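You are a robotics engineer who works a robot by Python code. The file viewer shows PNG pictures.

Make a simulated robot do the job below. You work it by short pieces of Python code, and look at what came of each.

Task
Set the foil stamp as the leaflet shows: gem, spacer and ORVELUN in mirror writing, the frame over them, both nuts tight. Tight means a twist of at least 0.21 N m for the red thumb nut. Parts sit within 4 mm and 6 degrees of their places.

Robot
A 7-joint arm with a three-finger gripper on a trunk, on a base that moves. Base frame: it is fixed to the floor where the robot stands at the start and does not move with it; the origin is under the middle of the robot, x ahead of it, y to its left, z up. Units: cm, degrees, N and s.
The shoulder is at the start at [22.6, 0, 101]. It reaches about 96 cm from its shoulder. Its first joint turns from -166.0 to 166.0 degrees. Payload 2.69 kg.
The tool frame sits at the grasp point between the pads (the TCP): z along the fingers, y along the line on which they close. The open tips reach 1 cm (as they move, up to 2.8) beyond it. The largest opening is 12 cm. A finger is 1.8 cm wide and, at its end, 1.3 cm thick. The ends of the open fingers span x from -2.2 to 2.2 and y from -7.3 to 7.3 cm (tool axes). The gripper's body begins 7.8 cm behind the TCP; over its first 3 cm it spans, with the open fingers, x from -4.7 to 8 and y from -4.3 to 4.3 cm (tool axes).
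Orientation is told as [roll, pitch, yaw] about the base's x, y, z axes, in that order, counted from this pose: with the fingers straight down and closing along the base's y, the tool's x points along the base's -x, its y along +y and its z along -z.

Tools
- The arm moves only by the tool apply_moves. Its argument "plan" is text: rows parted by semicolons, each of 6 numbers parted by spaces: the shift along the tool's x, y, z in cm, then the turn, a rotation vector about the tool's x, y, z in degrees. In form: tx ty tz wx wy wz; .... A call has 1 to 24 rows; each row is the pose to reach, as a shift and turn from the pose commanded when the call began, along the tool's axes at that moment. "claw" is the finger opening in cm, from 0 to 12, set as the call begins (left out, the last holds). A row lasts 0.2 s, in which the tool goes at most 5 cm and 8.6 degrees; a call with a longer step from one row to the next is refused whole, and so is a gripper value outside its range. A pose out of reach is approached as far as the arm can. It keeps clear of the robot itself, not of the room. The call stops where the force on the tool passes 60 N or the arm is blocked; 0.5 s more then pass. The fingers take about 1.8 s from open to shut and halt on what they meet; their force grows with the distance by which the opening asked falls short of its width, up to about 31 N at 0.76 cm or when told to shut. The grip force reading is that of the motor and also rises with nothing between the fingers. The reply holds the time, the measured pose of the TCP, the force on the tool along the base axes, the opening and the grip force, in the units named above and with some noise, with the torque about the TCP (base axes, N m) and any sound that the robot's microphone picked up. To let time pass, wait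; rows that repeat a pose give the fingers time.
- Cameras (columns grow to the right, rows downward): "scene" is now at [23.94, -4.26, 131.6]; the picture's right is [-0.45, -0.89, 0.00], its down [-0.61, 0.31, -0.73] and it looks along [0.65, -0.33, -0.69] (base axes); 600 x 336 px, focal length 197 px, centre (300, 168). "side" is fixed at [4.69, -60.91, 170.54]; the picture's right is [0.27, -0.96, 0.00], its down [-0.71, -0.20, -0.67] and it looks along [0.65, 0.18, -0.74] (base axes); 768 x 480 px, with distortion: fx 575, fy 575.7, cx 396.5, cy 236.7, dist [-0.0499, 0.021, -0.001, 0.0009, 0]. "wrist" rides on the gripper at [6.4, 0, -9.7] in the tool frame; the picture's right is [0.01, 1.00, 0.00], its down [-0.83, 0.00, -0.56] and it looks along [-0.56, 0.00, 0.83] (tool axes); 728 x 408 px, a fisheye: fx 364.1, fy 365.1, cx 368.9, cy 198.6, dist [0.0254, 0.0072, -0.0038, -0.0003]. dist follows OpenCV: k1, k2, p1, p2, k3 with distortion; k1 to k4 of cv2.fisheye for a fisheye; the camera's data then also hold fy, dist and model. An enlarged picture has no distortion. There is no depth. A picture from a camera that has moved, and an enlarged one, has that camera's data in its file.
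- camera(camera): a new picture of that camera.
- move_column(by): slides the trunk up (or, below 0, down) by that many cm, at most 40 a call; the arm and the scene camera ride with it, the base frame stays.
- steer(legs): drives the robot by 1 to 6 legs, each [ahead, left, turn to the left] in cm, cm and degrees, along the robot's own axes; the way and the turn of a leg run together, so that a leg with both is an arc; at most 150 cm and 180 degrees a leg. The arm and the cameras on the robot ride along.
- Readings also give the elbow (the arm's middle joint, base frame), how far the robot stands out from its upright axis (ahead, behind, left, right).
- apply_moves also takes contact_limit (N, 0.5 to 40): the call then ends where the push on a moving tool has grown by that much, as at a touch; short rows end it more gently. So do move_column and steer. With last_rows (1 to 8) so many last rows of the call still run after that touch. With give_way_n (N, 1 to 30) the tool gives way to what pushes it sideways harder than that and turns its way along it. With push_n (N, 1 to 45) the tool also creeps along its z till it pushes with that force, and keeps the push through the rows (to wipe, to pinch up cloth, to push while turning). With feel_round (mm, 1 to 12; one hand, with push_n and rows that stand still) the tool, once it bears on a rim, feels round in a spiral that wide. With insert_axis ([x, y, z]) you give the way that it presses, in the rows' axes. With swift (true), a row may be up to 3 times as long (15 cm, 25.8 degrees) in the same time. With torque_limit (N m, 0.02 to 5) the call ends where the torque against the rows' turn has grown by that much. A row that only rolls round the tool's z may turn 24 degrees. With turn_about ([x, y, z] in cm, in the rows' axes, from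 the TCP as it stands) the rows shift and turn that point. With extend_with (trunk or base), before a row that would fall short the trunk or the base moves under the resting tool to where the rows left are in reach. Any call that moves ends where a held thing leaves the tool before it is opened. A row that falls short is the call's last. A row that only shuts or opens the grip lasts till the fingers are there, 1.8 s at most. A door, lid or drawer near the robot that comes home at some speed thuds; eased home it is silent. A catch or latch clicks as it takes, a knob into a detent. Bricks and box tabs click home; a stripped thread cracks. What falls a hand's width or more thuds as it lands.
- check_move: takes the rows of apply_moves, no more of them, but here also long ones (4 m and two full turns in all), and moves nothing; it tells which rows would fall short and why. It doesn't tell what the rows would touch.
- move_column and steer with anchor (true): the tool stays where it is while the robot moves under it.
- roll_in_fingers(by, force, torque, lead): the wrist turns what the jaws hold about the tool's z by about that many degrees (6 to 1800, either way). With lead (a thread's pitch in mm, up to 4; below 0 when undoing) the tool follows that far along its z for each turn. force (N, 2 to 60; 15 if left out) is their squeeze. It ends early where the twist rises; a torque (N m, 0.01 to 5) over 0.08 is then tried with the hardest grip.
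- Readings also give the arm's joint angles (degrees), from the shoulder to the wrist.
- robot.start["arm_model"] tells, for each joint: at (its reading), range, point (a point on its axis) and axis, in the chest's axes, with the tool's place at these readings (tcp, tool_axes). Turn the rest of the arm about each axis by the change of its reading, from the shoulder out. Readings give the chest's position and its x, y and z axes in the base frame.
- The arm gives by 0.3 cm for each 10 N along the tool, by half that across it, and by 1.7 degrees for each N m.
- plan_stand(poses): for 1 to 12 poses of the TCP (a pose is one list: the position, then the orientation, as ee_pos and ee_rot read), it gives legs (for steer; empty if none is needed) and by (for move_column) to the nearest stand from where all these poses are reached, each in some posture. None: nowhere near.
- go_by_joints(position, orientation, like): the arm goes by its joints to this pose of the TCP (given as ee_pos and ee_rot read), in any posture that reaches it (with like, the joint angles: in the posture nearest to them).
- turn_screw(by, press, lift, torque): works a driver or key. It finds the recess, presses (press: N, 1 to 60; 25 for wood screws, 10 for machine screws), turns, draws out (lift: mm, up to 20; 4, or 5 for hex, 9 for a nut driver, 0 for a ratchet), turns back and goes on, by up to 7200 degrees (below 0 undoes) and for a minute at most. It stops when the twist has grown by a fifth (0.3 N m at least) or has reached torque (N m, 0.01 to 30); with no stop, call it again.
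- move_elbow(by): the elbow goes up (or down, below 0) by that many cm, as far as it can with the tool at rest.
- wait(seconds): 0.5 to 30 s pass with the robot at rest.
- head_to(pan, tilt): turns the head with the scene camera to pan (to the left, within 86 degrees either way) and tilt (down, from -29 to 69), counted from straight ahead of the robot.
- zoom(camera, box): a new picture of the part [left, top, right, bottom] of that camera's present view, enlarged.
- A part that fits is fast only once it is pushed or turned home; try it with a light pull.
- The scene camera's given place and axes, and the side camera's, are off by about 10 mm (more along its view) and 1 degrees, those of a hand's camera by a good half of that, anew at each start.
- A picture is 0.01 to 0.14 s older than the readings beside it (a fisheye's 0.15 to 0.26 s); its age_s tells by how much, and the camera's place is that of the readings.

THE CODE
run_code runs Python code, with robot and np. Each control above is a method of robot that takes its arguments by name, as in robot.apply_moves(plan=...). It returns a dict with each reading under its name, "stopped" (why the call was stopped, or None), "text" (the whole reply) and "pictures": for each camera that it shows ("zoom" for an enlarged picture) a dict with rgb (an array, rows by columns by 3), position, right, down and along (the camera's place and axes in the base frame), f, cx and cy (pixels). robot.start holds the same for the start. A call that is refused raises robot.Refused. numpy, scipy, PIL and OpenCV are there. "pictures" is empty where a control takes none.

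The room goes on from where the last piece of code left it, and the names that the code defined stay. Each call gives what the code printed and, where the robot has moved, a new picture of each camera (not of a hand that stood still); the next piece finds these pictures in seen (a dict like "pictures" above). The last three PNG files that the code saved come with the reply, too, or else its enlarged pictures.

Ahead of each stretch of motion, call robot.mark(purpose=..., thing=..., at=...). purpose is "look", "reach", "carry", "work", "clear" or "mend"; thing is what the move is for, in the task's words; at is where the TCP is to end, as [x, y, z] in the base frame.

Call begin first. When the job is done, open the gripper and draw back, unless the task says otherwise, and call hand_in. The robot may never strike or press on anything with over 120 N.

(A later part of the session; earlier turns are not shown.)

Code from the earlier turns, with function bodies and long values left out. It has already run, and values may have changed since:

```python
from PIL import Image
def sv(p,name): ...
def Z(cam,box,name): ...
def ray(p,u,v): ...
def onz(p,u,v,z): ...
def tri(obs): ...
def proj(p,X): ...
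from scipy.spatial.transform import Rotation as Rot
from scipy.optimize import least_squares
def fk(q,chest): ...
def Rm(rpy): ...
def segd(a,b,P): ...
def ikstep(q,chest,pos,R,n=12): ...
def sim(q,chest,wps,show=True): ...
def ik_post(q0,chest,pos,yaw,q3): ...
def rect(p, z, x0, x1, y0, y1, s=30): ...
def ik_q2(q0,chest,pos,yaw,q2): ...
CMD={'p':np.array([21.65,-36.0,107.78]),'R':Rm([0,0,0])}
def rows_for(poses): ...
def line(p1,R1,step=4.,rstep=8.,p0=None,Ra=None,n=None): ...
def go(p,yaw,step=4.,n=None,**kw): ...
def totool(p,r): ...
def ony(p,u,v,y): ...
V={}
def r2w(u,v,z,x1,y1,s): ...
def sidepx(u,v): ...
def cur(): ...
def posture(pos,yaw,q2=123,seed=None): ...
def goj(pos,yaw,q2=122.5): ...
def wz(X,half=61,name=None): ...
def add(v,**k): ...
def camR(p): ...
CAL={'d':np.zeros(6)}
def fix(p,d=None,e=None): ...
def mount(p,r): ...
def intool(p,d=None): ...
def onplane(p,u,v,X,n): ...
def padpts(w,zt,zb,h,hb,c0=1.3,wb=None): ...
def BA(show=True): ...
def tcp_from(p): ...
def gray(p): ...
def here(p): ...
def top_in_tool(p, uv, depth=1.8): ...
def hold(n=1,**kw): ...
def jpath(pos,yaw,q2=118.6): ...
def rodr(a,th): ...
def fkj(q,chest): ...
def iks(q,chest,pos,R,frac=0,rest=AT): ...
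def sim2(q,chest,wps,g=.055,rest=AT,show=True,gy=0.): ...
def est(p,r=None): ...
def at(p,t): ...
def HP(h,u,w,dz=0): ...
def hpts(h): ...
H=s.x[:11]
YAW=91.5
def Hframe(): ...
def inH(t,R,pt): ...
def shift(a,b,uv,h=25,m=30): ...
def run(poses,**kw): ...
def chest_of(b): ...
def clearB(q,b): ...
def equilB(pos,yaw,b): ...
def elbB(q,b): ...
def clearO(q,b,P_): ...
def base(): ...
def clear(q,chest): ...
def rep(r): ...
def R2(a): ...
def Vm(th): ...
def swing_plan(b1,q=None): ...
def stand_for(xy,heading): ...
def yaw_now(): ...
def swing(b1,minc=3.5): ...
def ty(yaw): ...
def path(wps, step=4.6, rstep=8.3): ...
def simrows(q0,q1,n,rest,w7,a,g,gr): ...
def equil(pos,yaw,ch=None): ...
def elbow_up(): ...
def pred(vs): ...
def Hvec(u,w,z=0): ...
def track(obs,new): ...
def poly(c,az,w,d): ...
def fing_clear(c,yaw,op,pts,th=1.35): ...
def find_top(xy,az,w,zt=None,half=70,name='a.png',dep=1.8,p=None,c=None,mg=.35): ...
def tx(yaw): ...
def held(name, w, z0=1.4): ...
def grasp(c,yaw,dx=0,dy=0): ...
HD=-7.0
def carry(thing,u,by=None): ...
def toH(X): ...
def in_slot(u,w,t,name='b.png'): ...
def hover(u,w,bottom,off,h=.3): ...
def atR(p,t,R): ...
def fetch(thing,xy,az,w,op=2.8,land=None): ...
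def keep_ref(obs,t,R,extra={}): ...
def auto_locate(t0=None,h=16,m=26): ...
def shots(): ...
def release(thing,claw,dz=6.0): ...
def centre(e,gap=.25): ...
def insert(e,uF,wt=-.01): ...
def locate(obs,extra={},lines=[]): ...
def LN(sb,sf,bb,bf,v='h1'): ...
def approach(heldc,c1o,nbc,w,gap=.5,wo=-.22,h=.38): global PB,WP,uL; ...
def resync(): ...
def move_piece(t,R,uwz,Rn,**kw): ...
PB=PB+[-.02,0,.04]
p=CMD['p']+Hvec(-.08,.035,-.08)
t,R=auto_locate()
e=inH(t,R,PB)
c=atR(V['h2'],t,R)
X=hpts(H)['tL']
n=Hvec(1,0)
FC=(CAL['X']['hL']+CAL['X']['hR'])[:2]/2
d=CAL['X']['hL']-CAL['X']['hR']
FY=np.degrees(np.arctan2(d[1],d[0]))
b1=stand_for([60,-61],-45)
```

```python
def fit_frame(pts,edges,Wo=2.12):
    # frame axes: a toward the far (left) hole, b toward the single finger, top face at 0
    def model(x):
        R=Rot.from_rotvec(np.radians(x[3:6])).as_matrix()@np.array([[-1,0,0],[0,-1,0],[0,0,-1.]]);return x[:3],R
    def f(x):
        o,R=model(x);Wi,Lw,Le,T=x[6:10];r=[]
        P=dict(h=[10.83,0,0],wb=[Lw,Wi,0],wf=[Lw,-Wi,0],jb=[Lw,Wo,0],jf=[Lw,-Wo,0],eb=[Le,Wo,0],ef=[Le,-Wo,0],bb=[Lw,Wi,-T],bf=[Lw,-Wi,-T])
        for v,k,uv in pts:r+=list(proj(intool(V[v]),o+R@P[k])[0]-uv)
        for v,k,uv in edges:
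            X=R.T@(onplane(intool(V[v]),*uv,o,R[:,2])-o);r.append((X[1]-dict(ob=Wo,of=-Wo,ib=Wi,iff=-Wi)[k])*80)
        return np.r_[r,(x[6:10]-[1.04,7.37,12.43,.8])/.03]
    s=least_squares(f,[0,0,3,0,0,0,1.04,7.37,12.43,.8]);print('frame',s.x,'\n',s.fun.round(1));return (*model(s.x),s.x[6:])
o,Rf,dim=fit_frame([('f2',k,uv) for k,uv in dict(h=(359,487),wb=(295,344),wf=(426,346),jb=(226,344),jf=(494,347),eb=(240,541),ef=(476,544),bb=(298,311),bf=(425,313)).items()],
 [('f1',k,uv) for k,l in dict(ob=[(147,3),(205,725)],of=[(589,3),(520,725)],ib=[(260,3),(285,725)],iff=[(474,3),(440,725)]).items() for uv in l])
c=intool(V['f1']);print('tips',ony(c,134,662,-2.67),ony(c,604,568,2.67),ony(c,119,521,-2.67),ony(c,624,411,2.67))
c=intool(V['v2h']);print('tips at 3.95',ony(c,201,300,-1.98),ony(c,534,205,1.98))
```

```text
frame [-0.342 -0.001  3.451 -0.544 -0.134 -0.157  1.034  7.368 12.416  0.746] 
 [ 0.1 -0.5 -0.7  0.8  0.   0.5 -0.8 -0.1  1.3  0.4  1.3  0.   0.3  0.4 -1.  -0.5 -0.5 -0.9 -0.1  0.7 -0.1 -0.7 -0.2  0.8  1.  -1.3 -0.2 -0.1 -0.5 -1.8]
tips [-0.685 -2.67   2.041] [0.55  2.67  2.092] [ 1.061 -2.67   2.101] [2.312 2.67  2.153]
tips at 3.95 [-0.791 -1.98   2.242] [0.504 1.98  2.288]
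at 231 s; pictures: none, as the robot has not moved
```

```python
p=CMD['p']+CMD['R']@[o[0],o[1],0]
r=run([(p+[0,0,-.4],CMD['R']),(p+[0,0,-1.5],CMD['R'])],contact_limit=4)
r=hold(1,claw=3.6);r=rep(robot.wait(seconds=0.5))
V['f1']=Z('wrist',[270,0,470,200],'a.png');V['f2']=Z('wrist',[270,200,470,400],'b.png');z=Z('side',[450,305,530,355],'c.png')
```

```text
t 232.2 stop None pos [64.42, -61.78, 84.45] rot [-0.2, -0.1, 86.7] F [0.6, 0.5, 0.0] M [0.03, 0.03, 0.01] gap 5.34 0.1
   q [-61.4, 107.3, 101.6, 86.7, 72.0, 79.8, 27.5] base [ -3.73 -22.03 -44.  ] leaflet [12.1 10.6  9.1 23.6] lid 53.7
t 233.5 stop None pos [64.41, -61.77, 84.43] rot [-0.3, -0.1, 86.7] F [-0.1, 0.7, -0.2] M [-0.01, 0.05, 0.02] gap 4.2 18.3
   q [-61.5, 107.3, 101.6, 86.8, 72.0, 79.8, 27.4] base [ -3.73 -22.03 -44.  ] leaflet [12.1 10.6  9.  23.5] lid 53.6
t 234.0 stop None pos [64.41, -61.77, 84.43] rot [-0.3, -0.1, 86.7] F [-1.2, 0.5, 0.8] M [0.0, -0.02, -0.03] gap 4.2 18.6
   q [-61.5, 107.3, 101.6, 86.8, 72.0, 79.8, 27.4] base [ -3.73 -22.03 -44.  ] leaflet [12.1 10.6  9.  23.5] lid 53.6
at 234 s; pictures: scene, wrist, side, a.png, b.png, c.png
```

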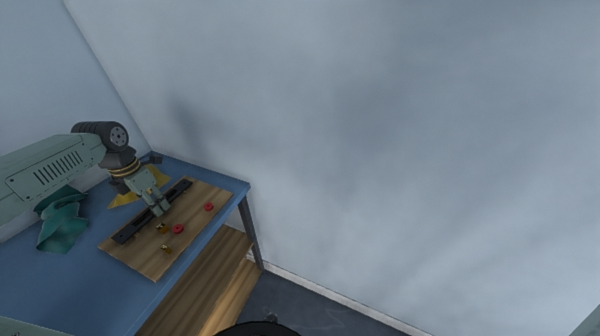

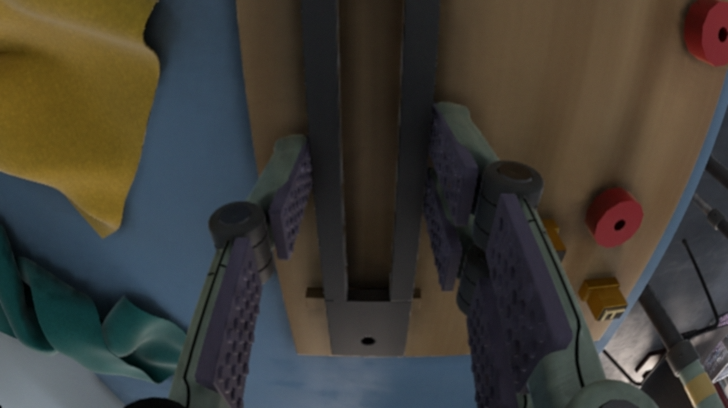

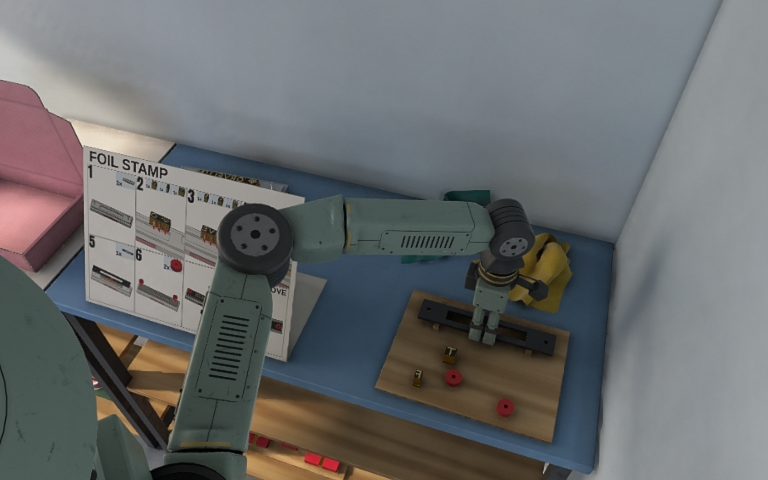

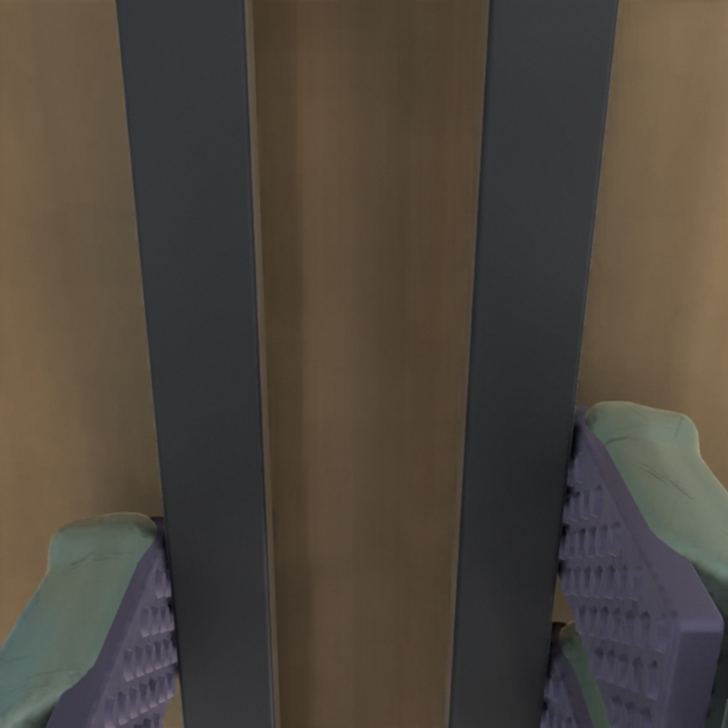

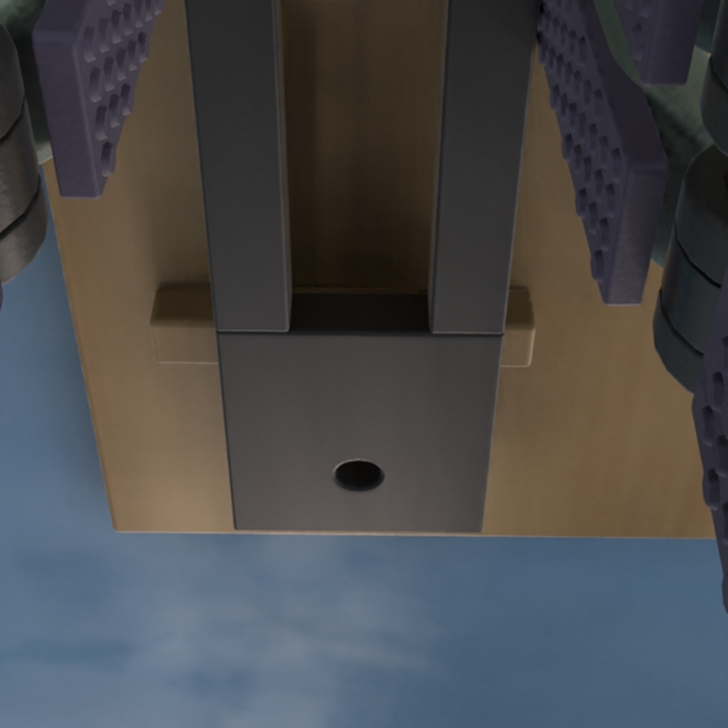

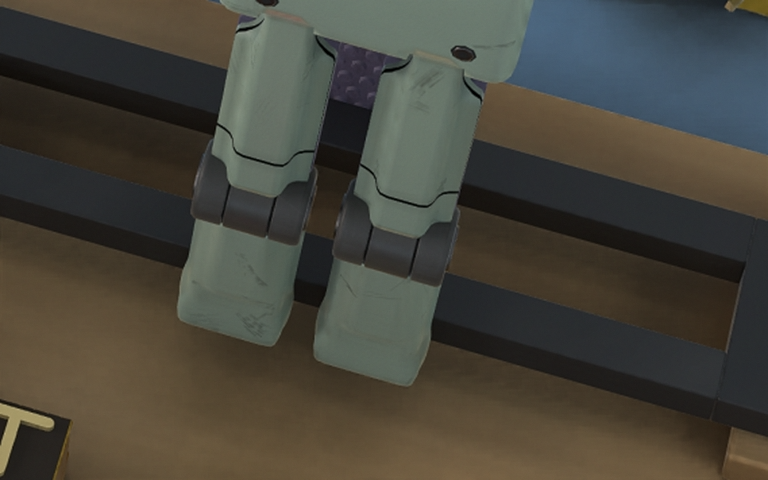

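```python
tgt=HP(H,0,-.2,0);robot.mark(purpose='carry',thing='frame',at=[float(tgt[0]),float(tgt[1]),85.5])
b=base();p=CMD['p'].copy();y0=yaw_now();y1=YAW-(HD-b[2]);rel=R2(-HD)@(tgt[:2]-[11.7,1]);e_=b[:2]+R2(b[2])@rel;print(e_)
A1,A2=V['f1'],V['f2']
r=run(path([[p[0],p[1],85.2,y0],[p[0],p[1],88,y0],[e_[0],e_[1],91.3,y1]],step=2.5));r=elbow_up();r=robot.wait(seconds=0.5);rep(r);print(r['mean force'])
V['f1']=Z('wrist',[270,0,470,200],'a.png');V['f2']=Z('wrist',[270,200,470,400],'b.png')
print(shift(A2,V['f2'],(359,475),h=35));swing_plan(stand_for(tgt[:2],HD))
```

```text
[ 54.725 -67.459]
t 236.1 stop None pos [54.87, -67.58, 91.19] rot [-0.2, -0.2, 54.2] F [0.5, 0.4, -1.3] M [-0.01, -0.02, -0.06] gap 4.2 18.4
   q [-58.9, 109.3, 89.8, 97.5, 71.2, 87.8, 43.6] base [ -3.73 -22.03 -44.  ] leaflet [13.4 11.9 14.8 29.7] lid 55.6
t 237.1 stop None pos [54.85, -67.62, 91.2] rot [-0.2, -0.1, 54.3] F [-0.4, -0.8, -2.1] M [-0.01, 0.01, 0.04] gap 4.2 18.2
   q [-57.1, 123.5, 103.2, 97.5, 57.5, 74.9, 49.8] base [ -3.73 -22.03 -44.  ] leaflet [20.1 18.6 19.8 29.8] lid 60.4
t 237.6 stop None pos [54.89, -67.59, 91.2] rot [-0.2, -0.1, 54.3] F [0.2, 0.7, -1.2] M [0.02, 0.0, -0.01] gap 4.2 18.7
   q [-57.1, 123.4, 103.1, 97.5, 57.6, 75.0, 49.8] base [ -3.73 -22.03 -44.  ] leaflet [20.1 18.6 19.8 29.8] lid 60.3
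[0.02, 0.5, -1.39]
(0, 0, 0.93)
leg [ 4.083 27.912] 37.0 clr [11.395 10.144  6.319  5.618] tcp [[54.7, -67.5], [64.3, -55.8], [72.3, -43.1], [78.6, -29.4], [83.1, -15.0], [85.7, -0.1]]
at 238 s; pictures: scene, wrist, side, a.png, b.png
```

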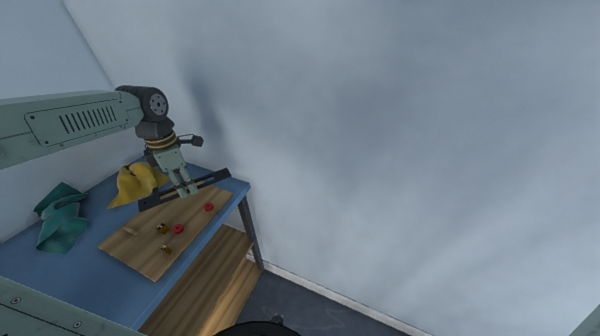

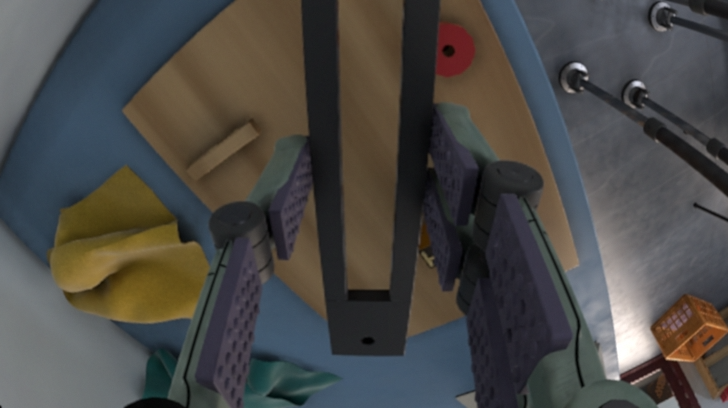

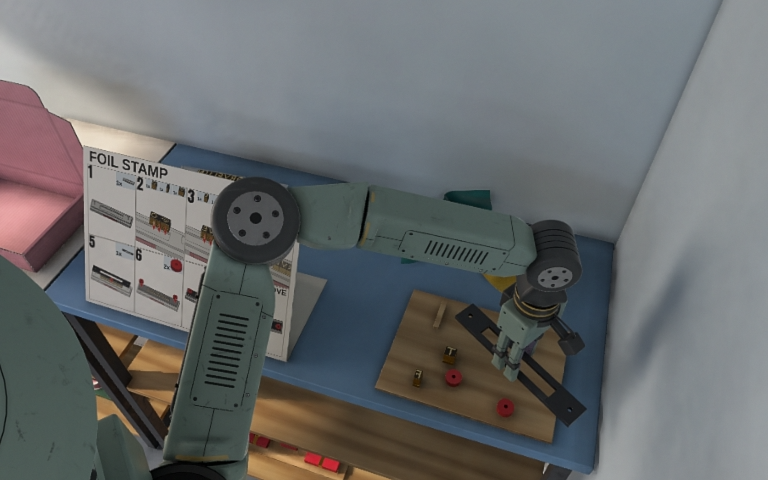

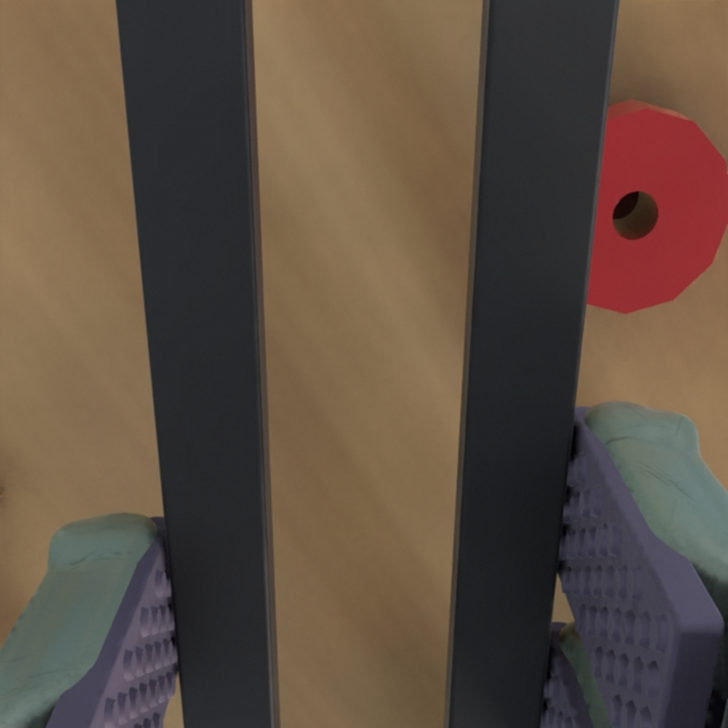

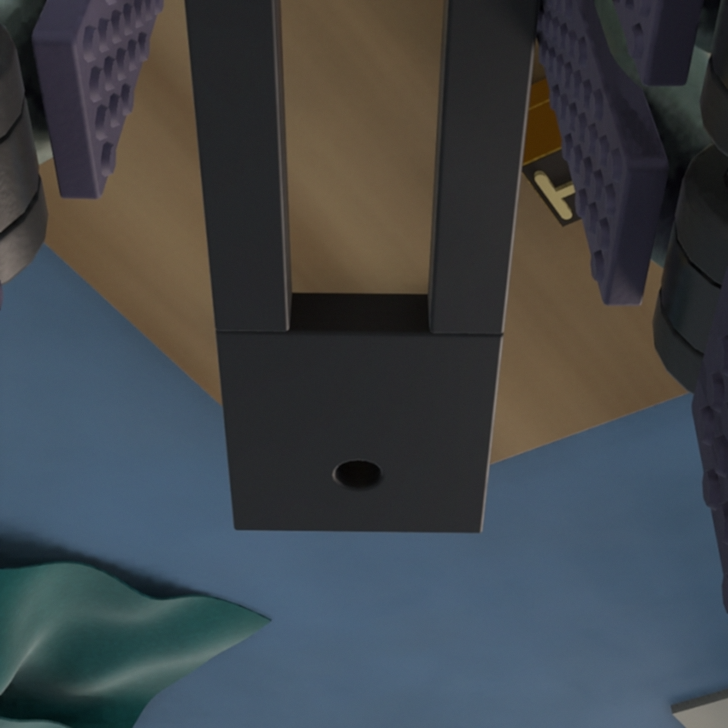

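```python
A2=V['f2']
r=swing(stand_for(tgt[:2],HD))
V['f1']=Z('wrist',[270,0,470,200],'a.png');V['f2']=Z('wrist',[270,200,470,400],'b.png');V['f3']=Z('wrist',[295,150,445,300],'c.png')
print(shift(A2,V['f2'],(359,475),h=35));pred(['f1','f2','f3'])
```

```text
leg [ 4.083 27.912] 37.0 clr [11.395 10.144  6.319  5.618] tcp [[54.7, -67.5], [64.3, -55.8], [72.3, -43.1], [78.6, -29.4], [83.1, -15.0], [85.7, -0.1]]
steer None
t 240.7 stop None pos [86.18, -0.65, 91.31] rot [-0.2, -0.3, 90.7] F [0.7, -0.7, -1.2] M [0.01, 0.01, 0.0] gap 4.2 18.7
   q [-57.1, 123.4, 103.1, 97.3, 57.6, 75.0, 49.8] base [11.93  1.3  -7.4 ] leaflet [11.7 11.6  8.9 13.3] lid 13.4
(-1, 1, 0.92)
f1 {}
f2 {'sLb': (311, 80), 'sLf': (438, 80), 'jLb': (264, 80), 'jLf': (485, 80), 'eLb': (276, 266), 'eLf': (473, 266), 'tL': (375, 299), 'fLb': (312, 58), 'fLf': (437, 58)}
f3 {'sLb': (287, 357), 'sLf': (473, 357), 'jLb': (219, 357), 'jLf': (541, 357), 'eLb': (237, 628), 'eLf': (523, 628), 'tL': (380, 675), 'fLb': (289, 325), 'fLf': (470, 324)}
at 241 s; pictures: scene, wrist, side, a.png, b.png, c.png
```

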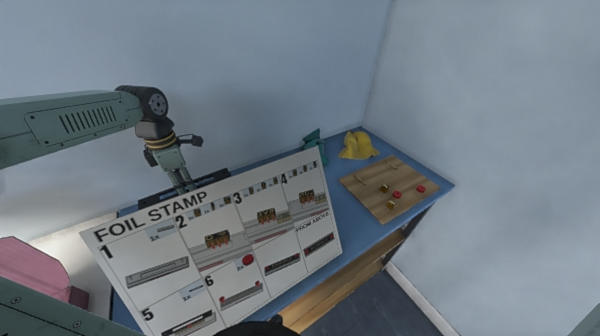

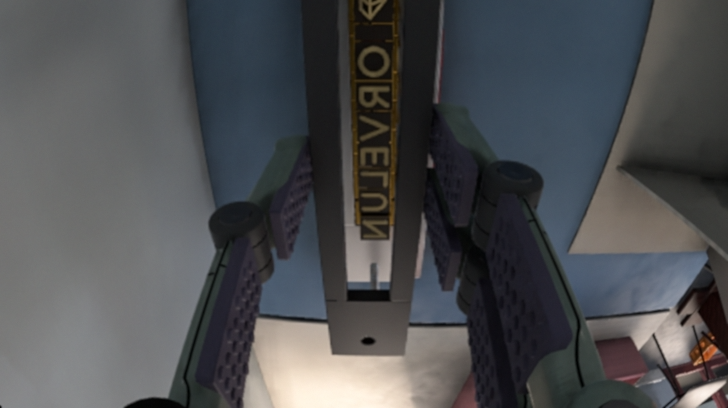

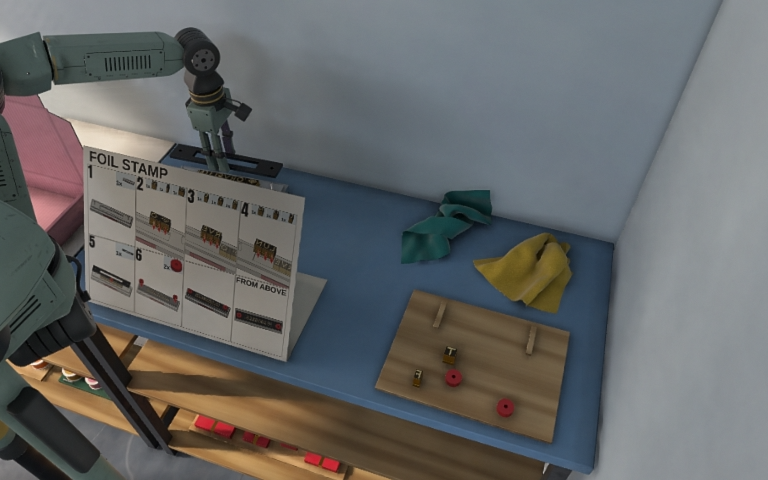

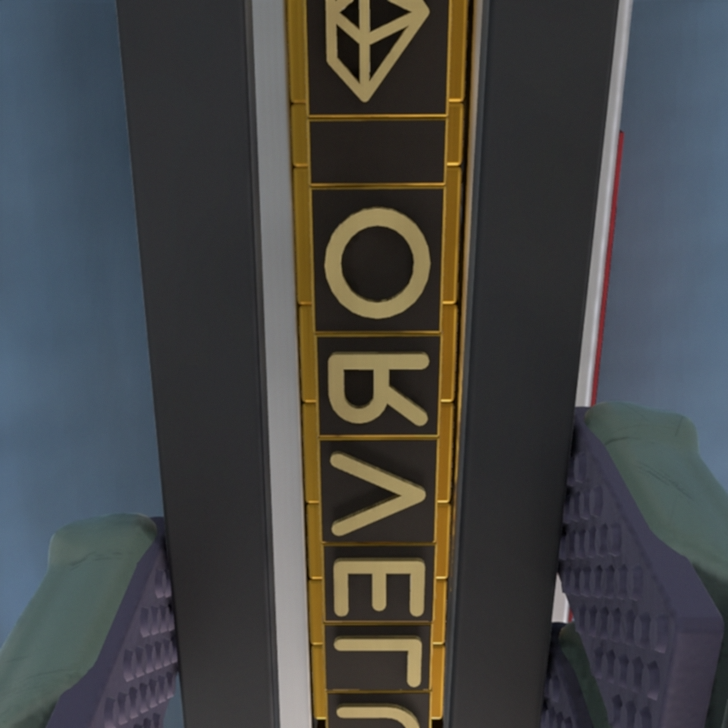

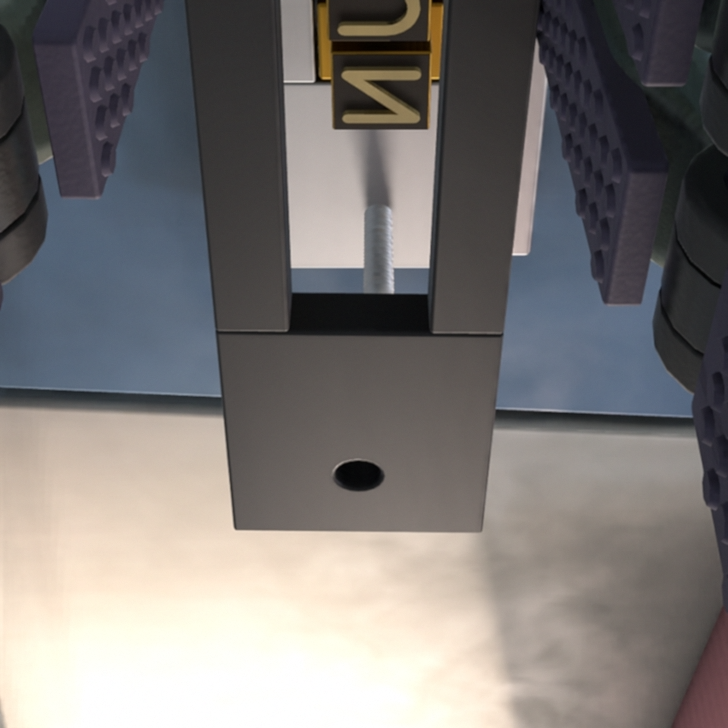

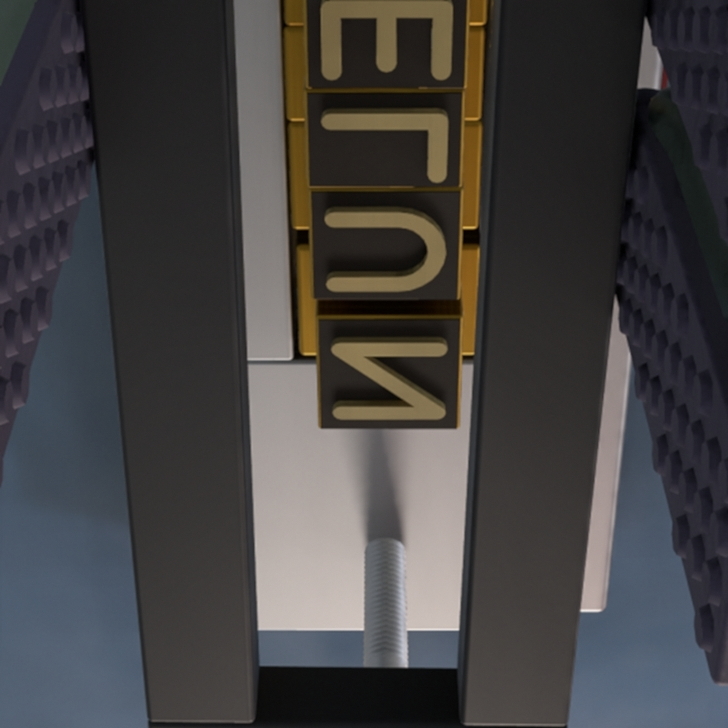

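```python
import inspect
pts=[('f2',k,np.array(uv,float)) for k,uv in dict(h=(358,475), wb=(288,331), wf=(431,333), jb=(215,331), jf=(504,334), eb=(233,530), ef=(483,533), bb=(293,293), bf=(429,294)).items()]
edges=[('f1',k,uv) for k,l in dict(ob=[(116,3),(184,725)], of=[(620,3),(578,400)], ib=[(245,3),(273,725)], iff=[(489,3),(450,725)]).items() for uv in l]
FO,FR,FD=fit_frame(pts,edges)
ex=dict(g1=HP(H,-5.01,0.93,1.57),g2=HP(H,-5.01,-0.87,1.57),o1=HP(H,-2.33,.93,1.57),o2=HP(H,-2.33,-.87,1.57),r1=HP(H,-.85,.93,1.57),r2=HP(H,-.85,-.87,1.57),v1=HP(H,.85,.93,1.57),v2=HP(H,.85,-.87,1.57))
obs=dict(f1=dict(g1=(309,116),g2=(447,117),o1=(315,333),o2=(442,334),r1=(319,437),r2=(439,437),v1=(322,545),v2=(436,545)),f3=dict(sLb=(293,360)))
t,R=locate(obs,ex,[('f1',(285,3),H[5]),('f1',(311,700),H[5])])
def frep(t,R):
    for nm,pt in dict(c=[0,0,0],L=[10.83,0,0],R=[-10.83,0,0],Lb=[10.83,0,-.78],Rb=[-10.83,0,-.78]).items(): print(nm,inH(t,R,FO+FR@np.array(pt)).round(3))
frep(t,R);print('by cmd');frep(CMD['p'],CMD['R']);print(H,CMD)
sv(V['f1'],'a.png');sv(V['f2'],'b.png');Z('wrist',[0,0,728,408],'c.png');
```

```text
frame [ 0.117 -0.008  1.823 -0.445 -0.157 -0.145  1.039  7.388 12.416  0.756] 
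 [ 0.5  0.1  0.7  0.5 -0.5  0.3  0.  -0.4  0.4  0.2  0.7  0.  -0.3  0.3 -1.2 -0.8 -0.5 -0.2 -0.1 -0.6 -0.  -1.  -0.7  1.4  1.4 -0.2 -0.   0.6 -0.5 -1.5]
TCP-cmd [ 0.083 -0.043 -0.055] rot [ 0.056 -0.02  -0.022] res [3.  3.1 1.5 1.6 2.2 1.4 2.7 2.4 1.6] [ 0.2 -0. ]
c [-0.665  0.231  6.594]
L [10.164  0.371  6.646]
R [-11.494   0.092   6.543]
Lb [10.167  0.368  5.866]
Rb [-11.491   0.089   5.763]
by cmd
c [-0.614  0.148  6.649]
L [10.215  0.271  6.735]
R [-11.443   0.025   6.563]
Lb [10.221  0.267  5.956]
Rb [-11.437   0.022   5.783]
[85.924 -0.097 82.771 91.494  7.29   1.255  2.177 12.487 10.797  2.433  0.73 ] {'p': array([86.073, -0.6  , 91.243]), 'R': array([[ 0.012, -1.   ,  0.003],
       [-1.   , -0.012,  0.005],
       [-0.005, -0.003, -1.   ]])}
at 241 s; pictures: a.png, b.png, c.png
```

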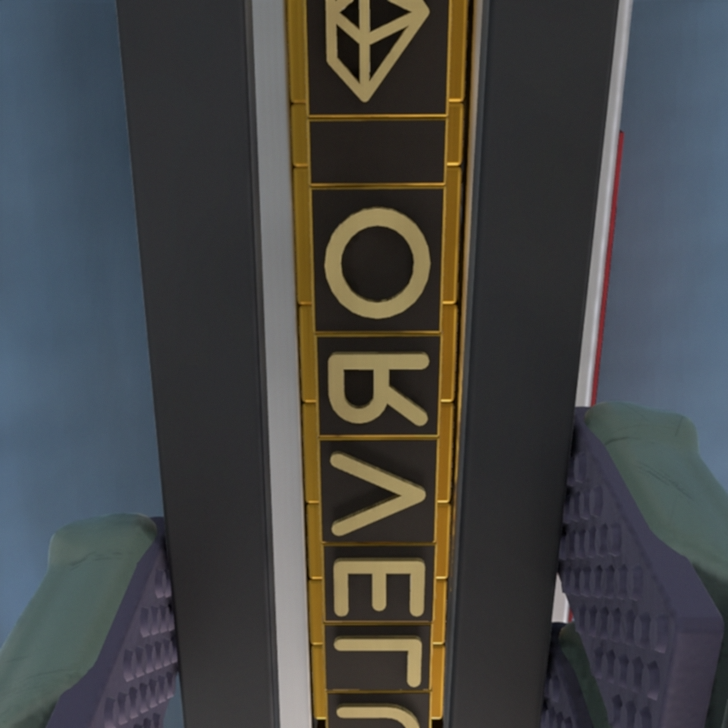

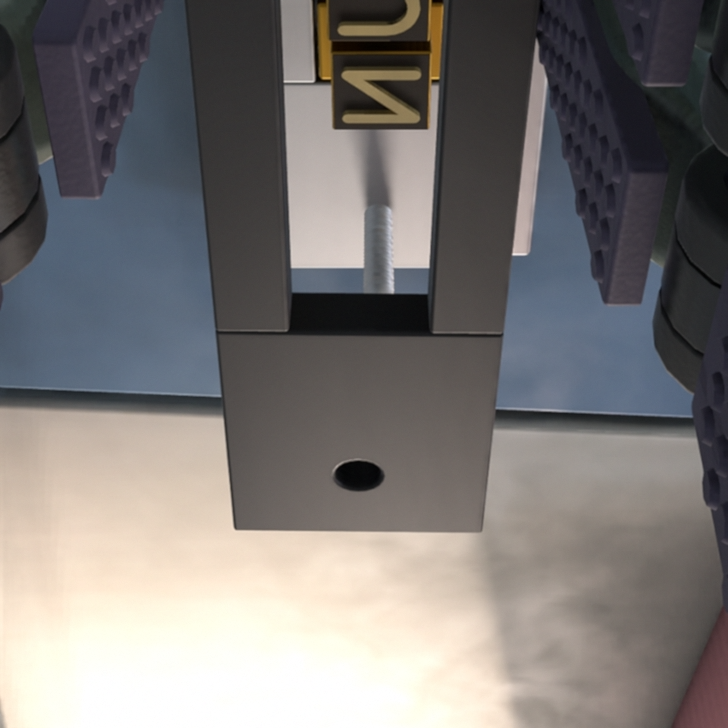

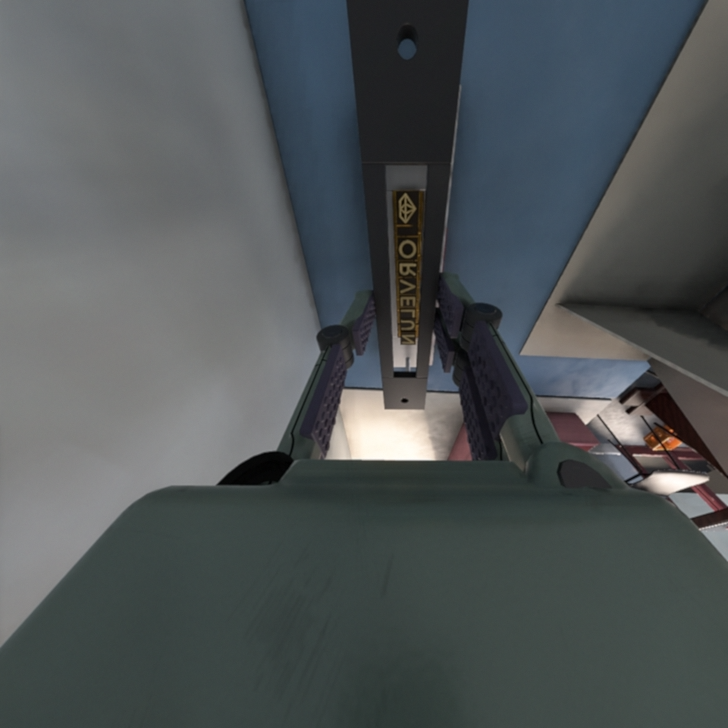

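```python
Rt=Rm([0,0,YAW])
c=HP(H,-0.02,0.01,2.433+0.3+0.78)
tt=c-Rt@FO
print(tt,CMD['p']+(tt-t)); frep(tt,Rt)
pt=CMD['p']+(tt-t)
r=run([(CMD['p']+(pt-CMD['p'])*[.9,.9,.65],Rt),(pt,Rt)])
r=rep(robot.wait(seconds=0.5))
V['g1']=Z('wrist',[280,0,460,180],'a.png');V['g2']=Z('wrist',[290,160,450,320],'b.png');V['g3']=Z('wrist',[270,200,470,400],'c.png')
```

```text
[85.924 -0.    88.107] [85.841  0.043 88.162]
c [-0.02   0.01   3.513]
L [10.81  -0.018  3.543]
R [-10.85    0.038   3.483]
Lb [10.812 -0.025  2.763]
Rb [-10.848   0.032   2.703]
t 242.2 stop None pos [86.23, 0.26, 88.02] rot [0.1, 0.2, 91.4] F [0.6, 1.4, -1.1] M [0.02, 0.04, 0.04] gap 4.2 18.4
   q [-58.5, 116.9, 101.2, 98.5, 64.0, 76.1, 47.1] base [11.93  1.31 -7.4 ] leaflet [10.   9.6  6.1 13.3] lid 9.9
t 242.7 stop None pos [86.22, 0.25, 88.01] rot [0.1, 0.2, 91.4] F [-0.3, 0.5, -2.8] M [0.0, 0.02, 0.01] gap 4.2 18.0
   q [-58.5, 116.8, 101.2, 98.5, 64.0, 76.1, 47.1] base [11.93  1.31 -7.4 ] leaflet [10.   9.6  6.  13.3] lid 9.8
at 243 s; pictures: scene, wrist, side, a.png, b.png, c.png
```

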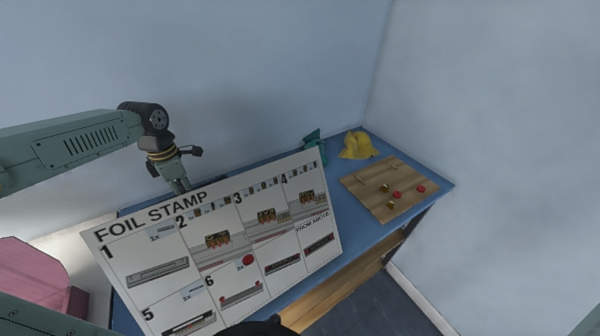

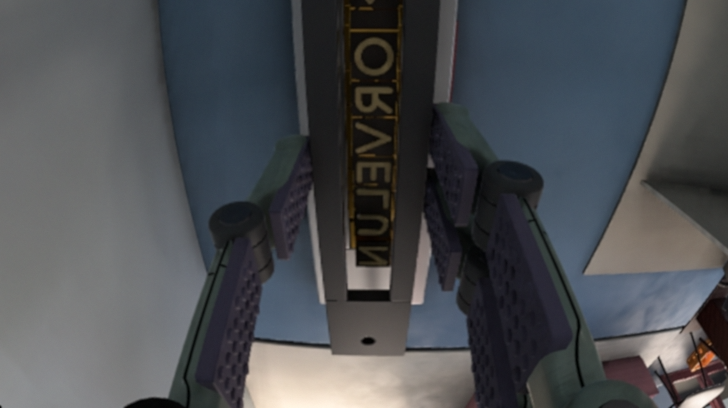

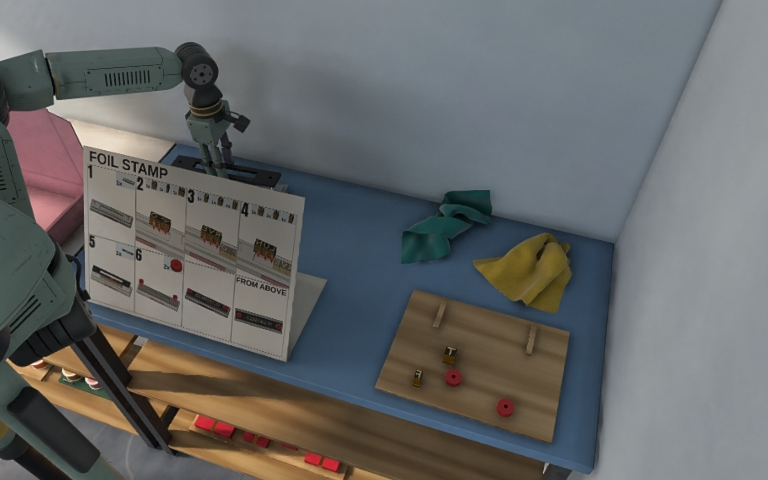

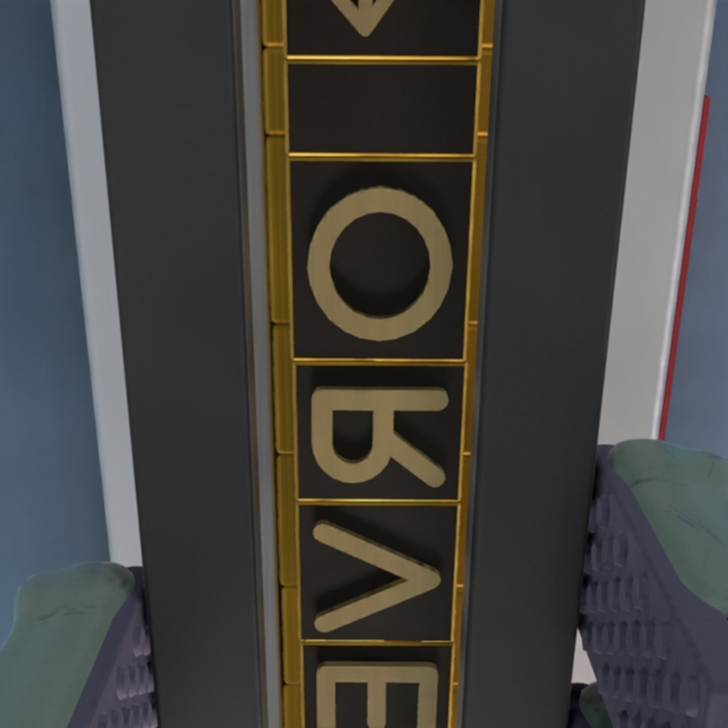

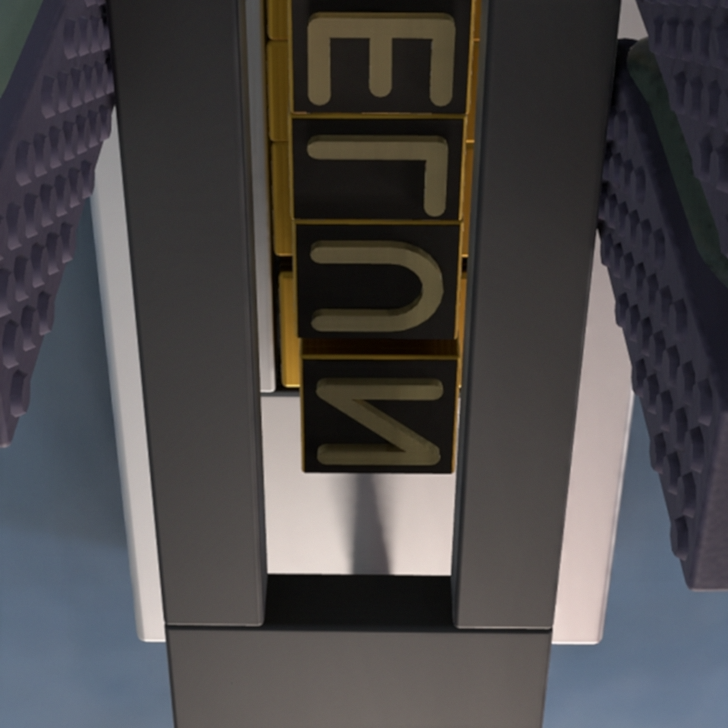

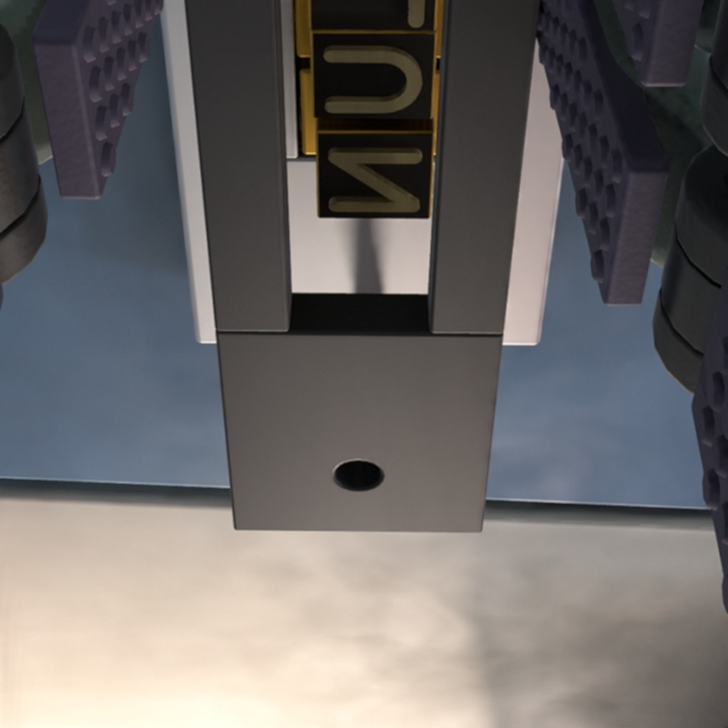

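```python
ex.update(s1=HP(H,-4.12,.93,1.57),s2=HP(H,-4.12,-.87,1.57))
obs=dict(g1=dict(g1=(286,59),g2=(479,61),o1=(293,361),o2=(467,362),r1=(297,501),r2=(461,502),v1=(301,642),v2=(455,643)),g2=dict(sLb=(276,393)))
t,R=locate(obs,ex,[('g1',(261,3),H[5]),('g1',(283,720),H[5]),('g2',(267,3),H[5])])
frep(t,R)
for v,uv in [('g1',(288,156)),('g1',(475,157)),('g2',(290,114)),('g2',(467,115)),('g2',(294,221)),('g2',(463,222)),('g2',(297,338)),('g2',(458,339)),('g2',(300,356)),('g2',(459,357)),('g2',(302,471)),('g2',(454,472))]:
    print(v,uv,toH(onz(atR(V[v],t,R),*uv,H[2]+1.57)).round(3))
print(t, Rot.from_matrix(R@Rt.T).as_rotvec()*57.3)
```

```text
drop g2 TCP-cmd [ 0.268  0.224 -0.093] rot [-0.019 -0.047 -0.066] res [1.2 0.2 2.3 1.  1.5 1.6 0.5 0.2] [-0.6  0.  -2.1]
c [0.23  0.2   3.476]
L [11.06   0.207  3.429]
R [-10.6     0.194   3.522]
Lb [11.056  0.201  2.649]
Rb [-10.604   0.187   2.742]
g1 (288, 156) [-4.224  0.931  1.57 ]
g1 (475, 157) [-4.224 -0.827  1.57 ]
g2 (290, 114) [2.244 0.921 1.57 ]
g2 (467, 115) [ 2.245 -0.848  1.57 ]
g2 (294, 221) [3.549 0.904 1.57 ]
g2 (463, 222) [ 3.55  -0.861  1.57 ]
g2 (297, 338) [5.118 0.9   1.57 ]
g2 (458, 339) [ 5.121 -0.87   1.57 ]
g2 (300, 356) [5.374 0.871 1.57 ]
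g2 (459, 357) [ 5.377 -0.891  1.57 ]
g2 (302, 471) [7.114 0.875 1.57 ]
g2 (454, 472) [ 7.118 -0.901  1.57 ]
[86.109  0.267 88.069] [-0.404  0.023 -0.186]
at 243 s; pictures: none, as the robot has not moved
```

```python
d=Hvec(-.25,-.18,0)
r=run([(CMD['p']+d,CMD['R'])])
r=rep(robot.wait(seconds=0.5))
V['g1']=Z('wrist',[280,0,460,180],'a.png');V['g2']=Z('wrist',[290,160,450,320],'b.png')
```

```text
t 243.3 stop None pos [85.9, 0.04, 88.16] rot [0.1, 0.2, 91.5] F [0.6, 0.2, -1.1] M [0.0, 0.01, 0.01] gap 4.2 18.9
   q [-58.9, 115.7, 99.8, 99.0, 65.2, 77.2, 46.0] base [11.93  1.31 -7.4 ] leaflet [ 9.8  9.4  5.7 13.1] lid 9.5
t 243.8 stop None pos [85.89, 0.03, 88.19] rot [0.1, 0.2, 91.4] F [-0.8, -0.3, -1.7] M [0.02, 0.03, 0.01] gap 4.2 18.2
   q [-58.9, 115.7, 99.8, 99.0, 65.2, 77.3, 46.1] base [11.93  1.31 -7.4 ] leaflet [ 9.8  9.4  5.7 13.1] lid 9.5
at 244 s; pictures: scene, wrist, side, a.png, b.png
```

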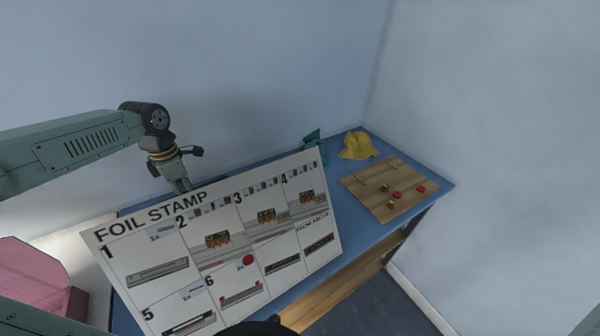

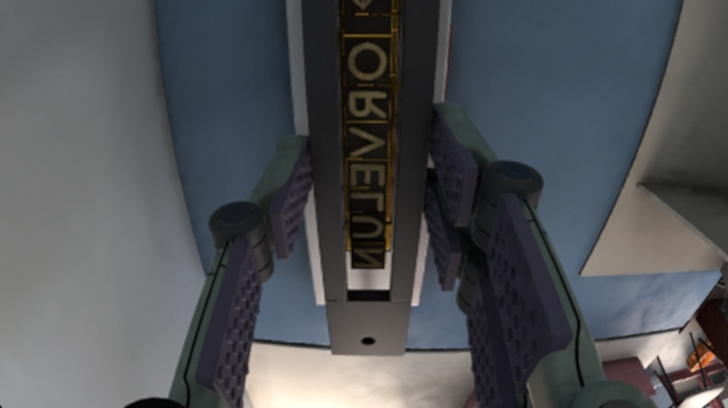

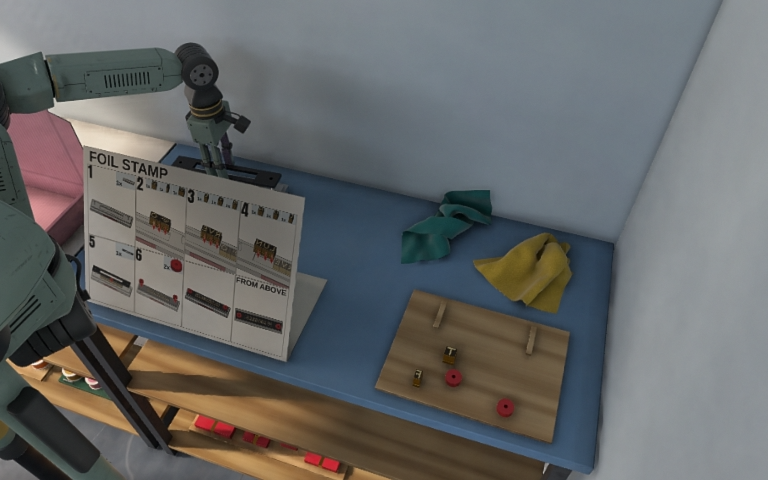

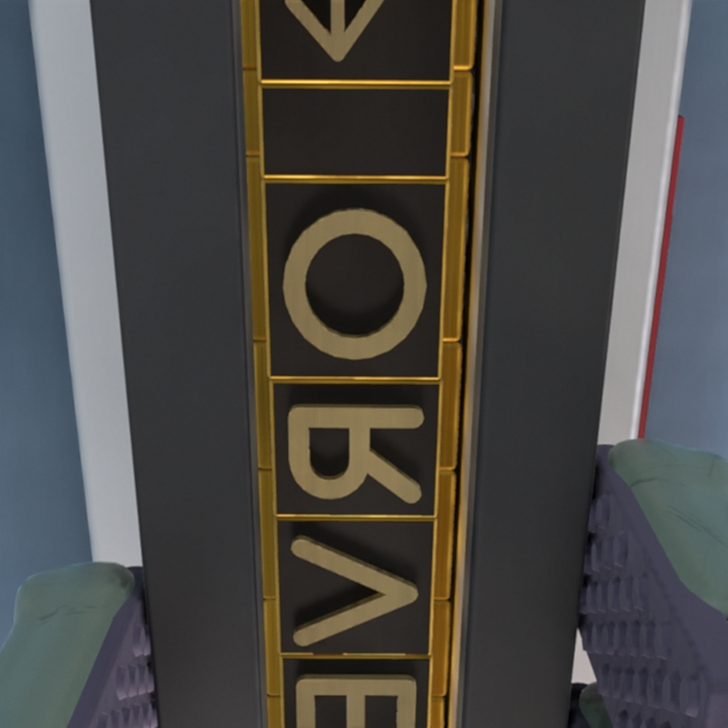

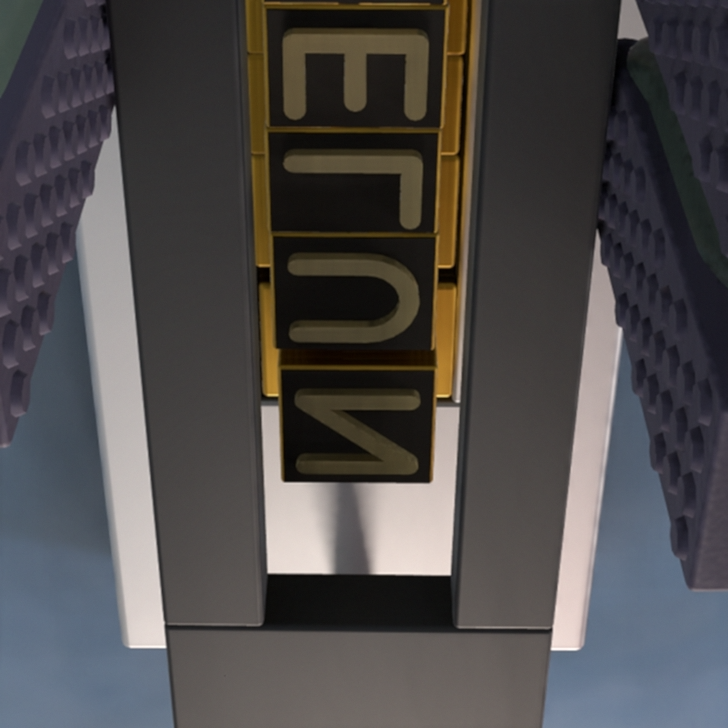

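```python
ex.update(s1=HP(H,-4.224,.931,1.57),s2=HP(H,-4.224,-.827,1.57),e1=HP(H,2.244,.921,1.57),e2=HP(H,2.245,-.848,1.57),l1=HP(H,3.549,.904,1.57),l2=HP(H,3.55,-.861,1.57),n1=HP(H,7.114,.875,1.57),n2=HP(H,7.118,-.901,1.57),g2=HP(H,-5.01,-.83,1.57))
obs=dict(g1=dict(g1=(259,83),g2=(451,85),s1=(263,178),s2=(448,179),o1=(270,379),o2=(442,380),r1=(275,517),r2=(437,518),v1=(280,655),v2=(432,656)),g2=dict(e1=(266,129),e2=(442,130),l1=(271,234),l2=(439,234),n1=(282,481),n2=(433,482)))
t,R=locate(obs,ex,[('g1',(482,3),-H[5]),('g1',(453,700),-H[5])])
frep(t,R);print(t, Rot.from_matrix(R@Rt.T).as_rotvec()*57.3)
```

```text
TCP-cmd [ 0.208  0.28  -0.051] rot [-0.023  0.03  -0.167] res [1.2 0.1 0.7 0.9 0.8 1.8 1.3 1.8 1.4 1.  0.4 0.9 0.3 0.8 0.2 0.5] [ 2.9 -0.3]
c [ 0.035 -0.043  3.518]
L [10.865 -0.028  3.463]
R [-10.795  -0.058   3.573]
Lb [10.861 -0.037  2.683]
Rb [-10.799  -0.067   2.793]
[85.875  0.068 88.111] [-0.454  0.158 -0.231]
at 244 s; pictures: none, as the robot has not moved
```

```python
p=CMD['p']+Hvec(-.05,.04,0);Rn=Rot.from_rotvec(np.radians([.22,-.1,.06])).as_matrix()@CMD['R']
r=run([(p-[0,0,z],Rn) for z in (0.1,0.3,0.55,0.9,1.25,1.65,2.05,2.35,2.6,2.8,2.95)],contact_limit=3.5)
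r=rep(robot.wait(seconds=0.5));print(r['text'][:600])
V['g1']=Z('wrist',[280,0,460,180],'a.png');V['g2']=Z('wrist',[270,200,470,400],'b.png');Z('side',[190,130,310,220],'c.png');
```

```text
t 245.4 stop stopped in row 5: the force on the tool changed by as much as was asked; the commanded pose now lies on the row's line, as far along as the tool got pos [85.94, -0.01, 87.65] rot [-0.2, -0.1, 91.3] F [1.0, 0.6, -2.0] M [0.0, 0.0, 0.01] gap 4.2 17.9
   q [-59.4, 110.9, 95.8, 99.5, 70.3, 81.2, 43.6] base [11.93  1.31 -7.4 ] leaflet [ 8.8  8.3  4.5 13. ] lid 7.8
t 245.9 stop None pos [85.77, 0.07, 87.73] rot [-0.2, -0.1, 91.4] F [0.1, -0.5, -1.3] M [0.0, 0.0, 0.06] gap 4.2 18.5
   q [-59.6, 110.9, 95.8, 99.6, 70.4, 81.2, 43.7] base [11.93  1.31 -7.4 ] leaflet [ 8.9  8.4  4.5 12.9] lid 7.7
t: 245.9
ee_pos: [85.77, 0.07, 87.73]
ee_rot: [-0.2, -0.1, 91.4]
contact_force: [0.1, -0.5, -1.3]
mean force: [0.44, 0.21, -1.59]
moment: [0.0, 0.0, 0.06]
finger_gap: 4.2
finger_force: 18.5
joint angles: [-59.6, 110.9, 95.8, 99.6, 70.4, 81.2, 43.7]
elbow: [58.02, 23.0, 115.38]
trunk travel left (down, up): [-60.8, 0.5]
robot x, y, heading: [11.93, 1.31, -7.4]
stands out: [78.3, 30.6, 35.1, 30.6]
chest position: [24.65, -0.33, 103.04]
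chest axes: [[0.9917, -0.1289, -0.0001], [0.1289, 0.9917, -0.0001], [0.0001, 0.0001, 1.0]]
head pan, tilt: [-27.1, 43.2]
at 246 s; pictures: scene, wrist, side, a.png, b.png, c.png
```

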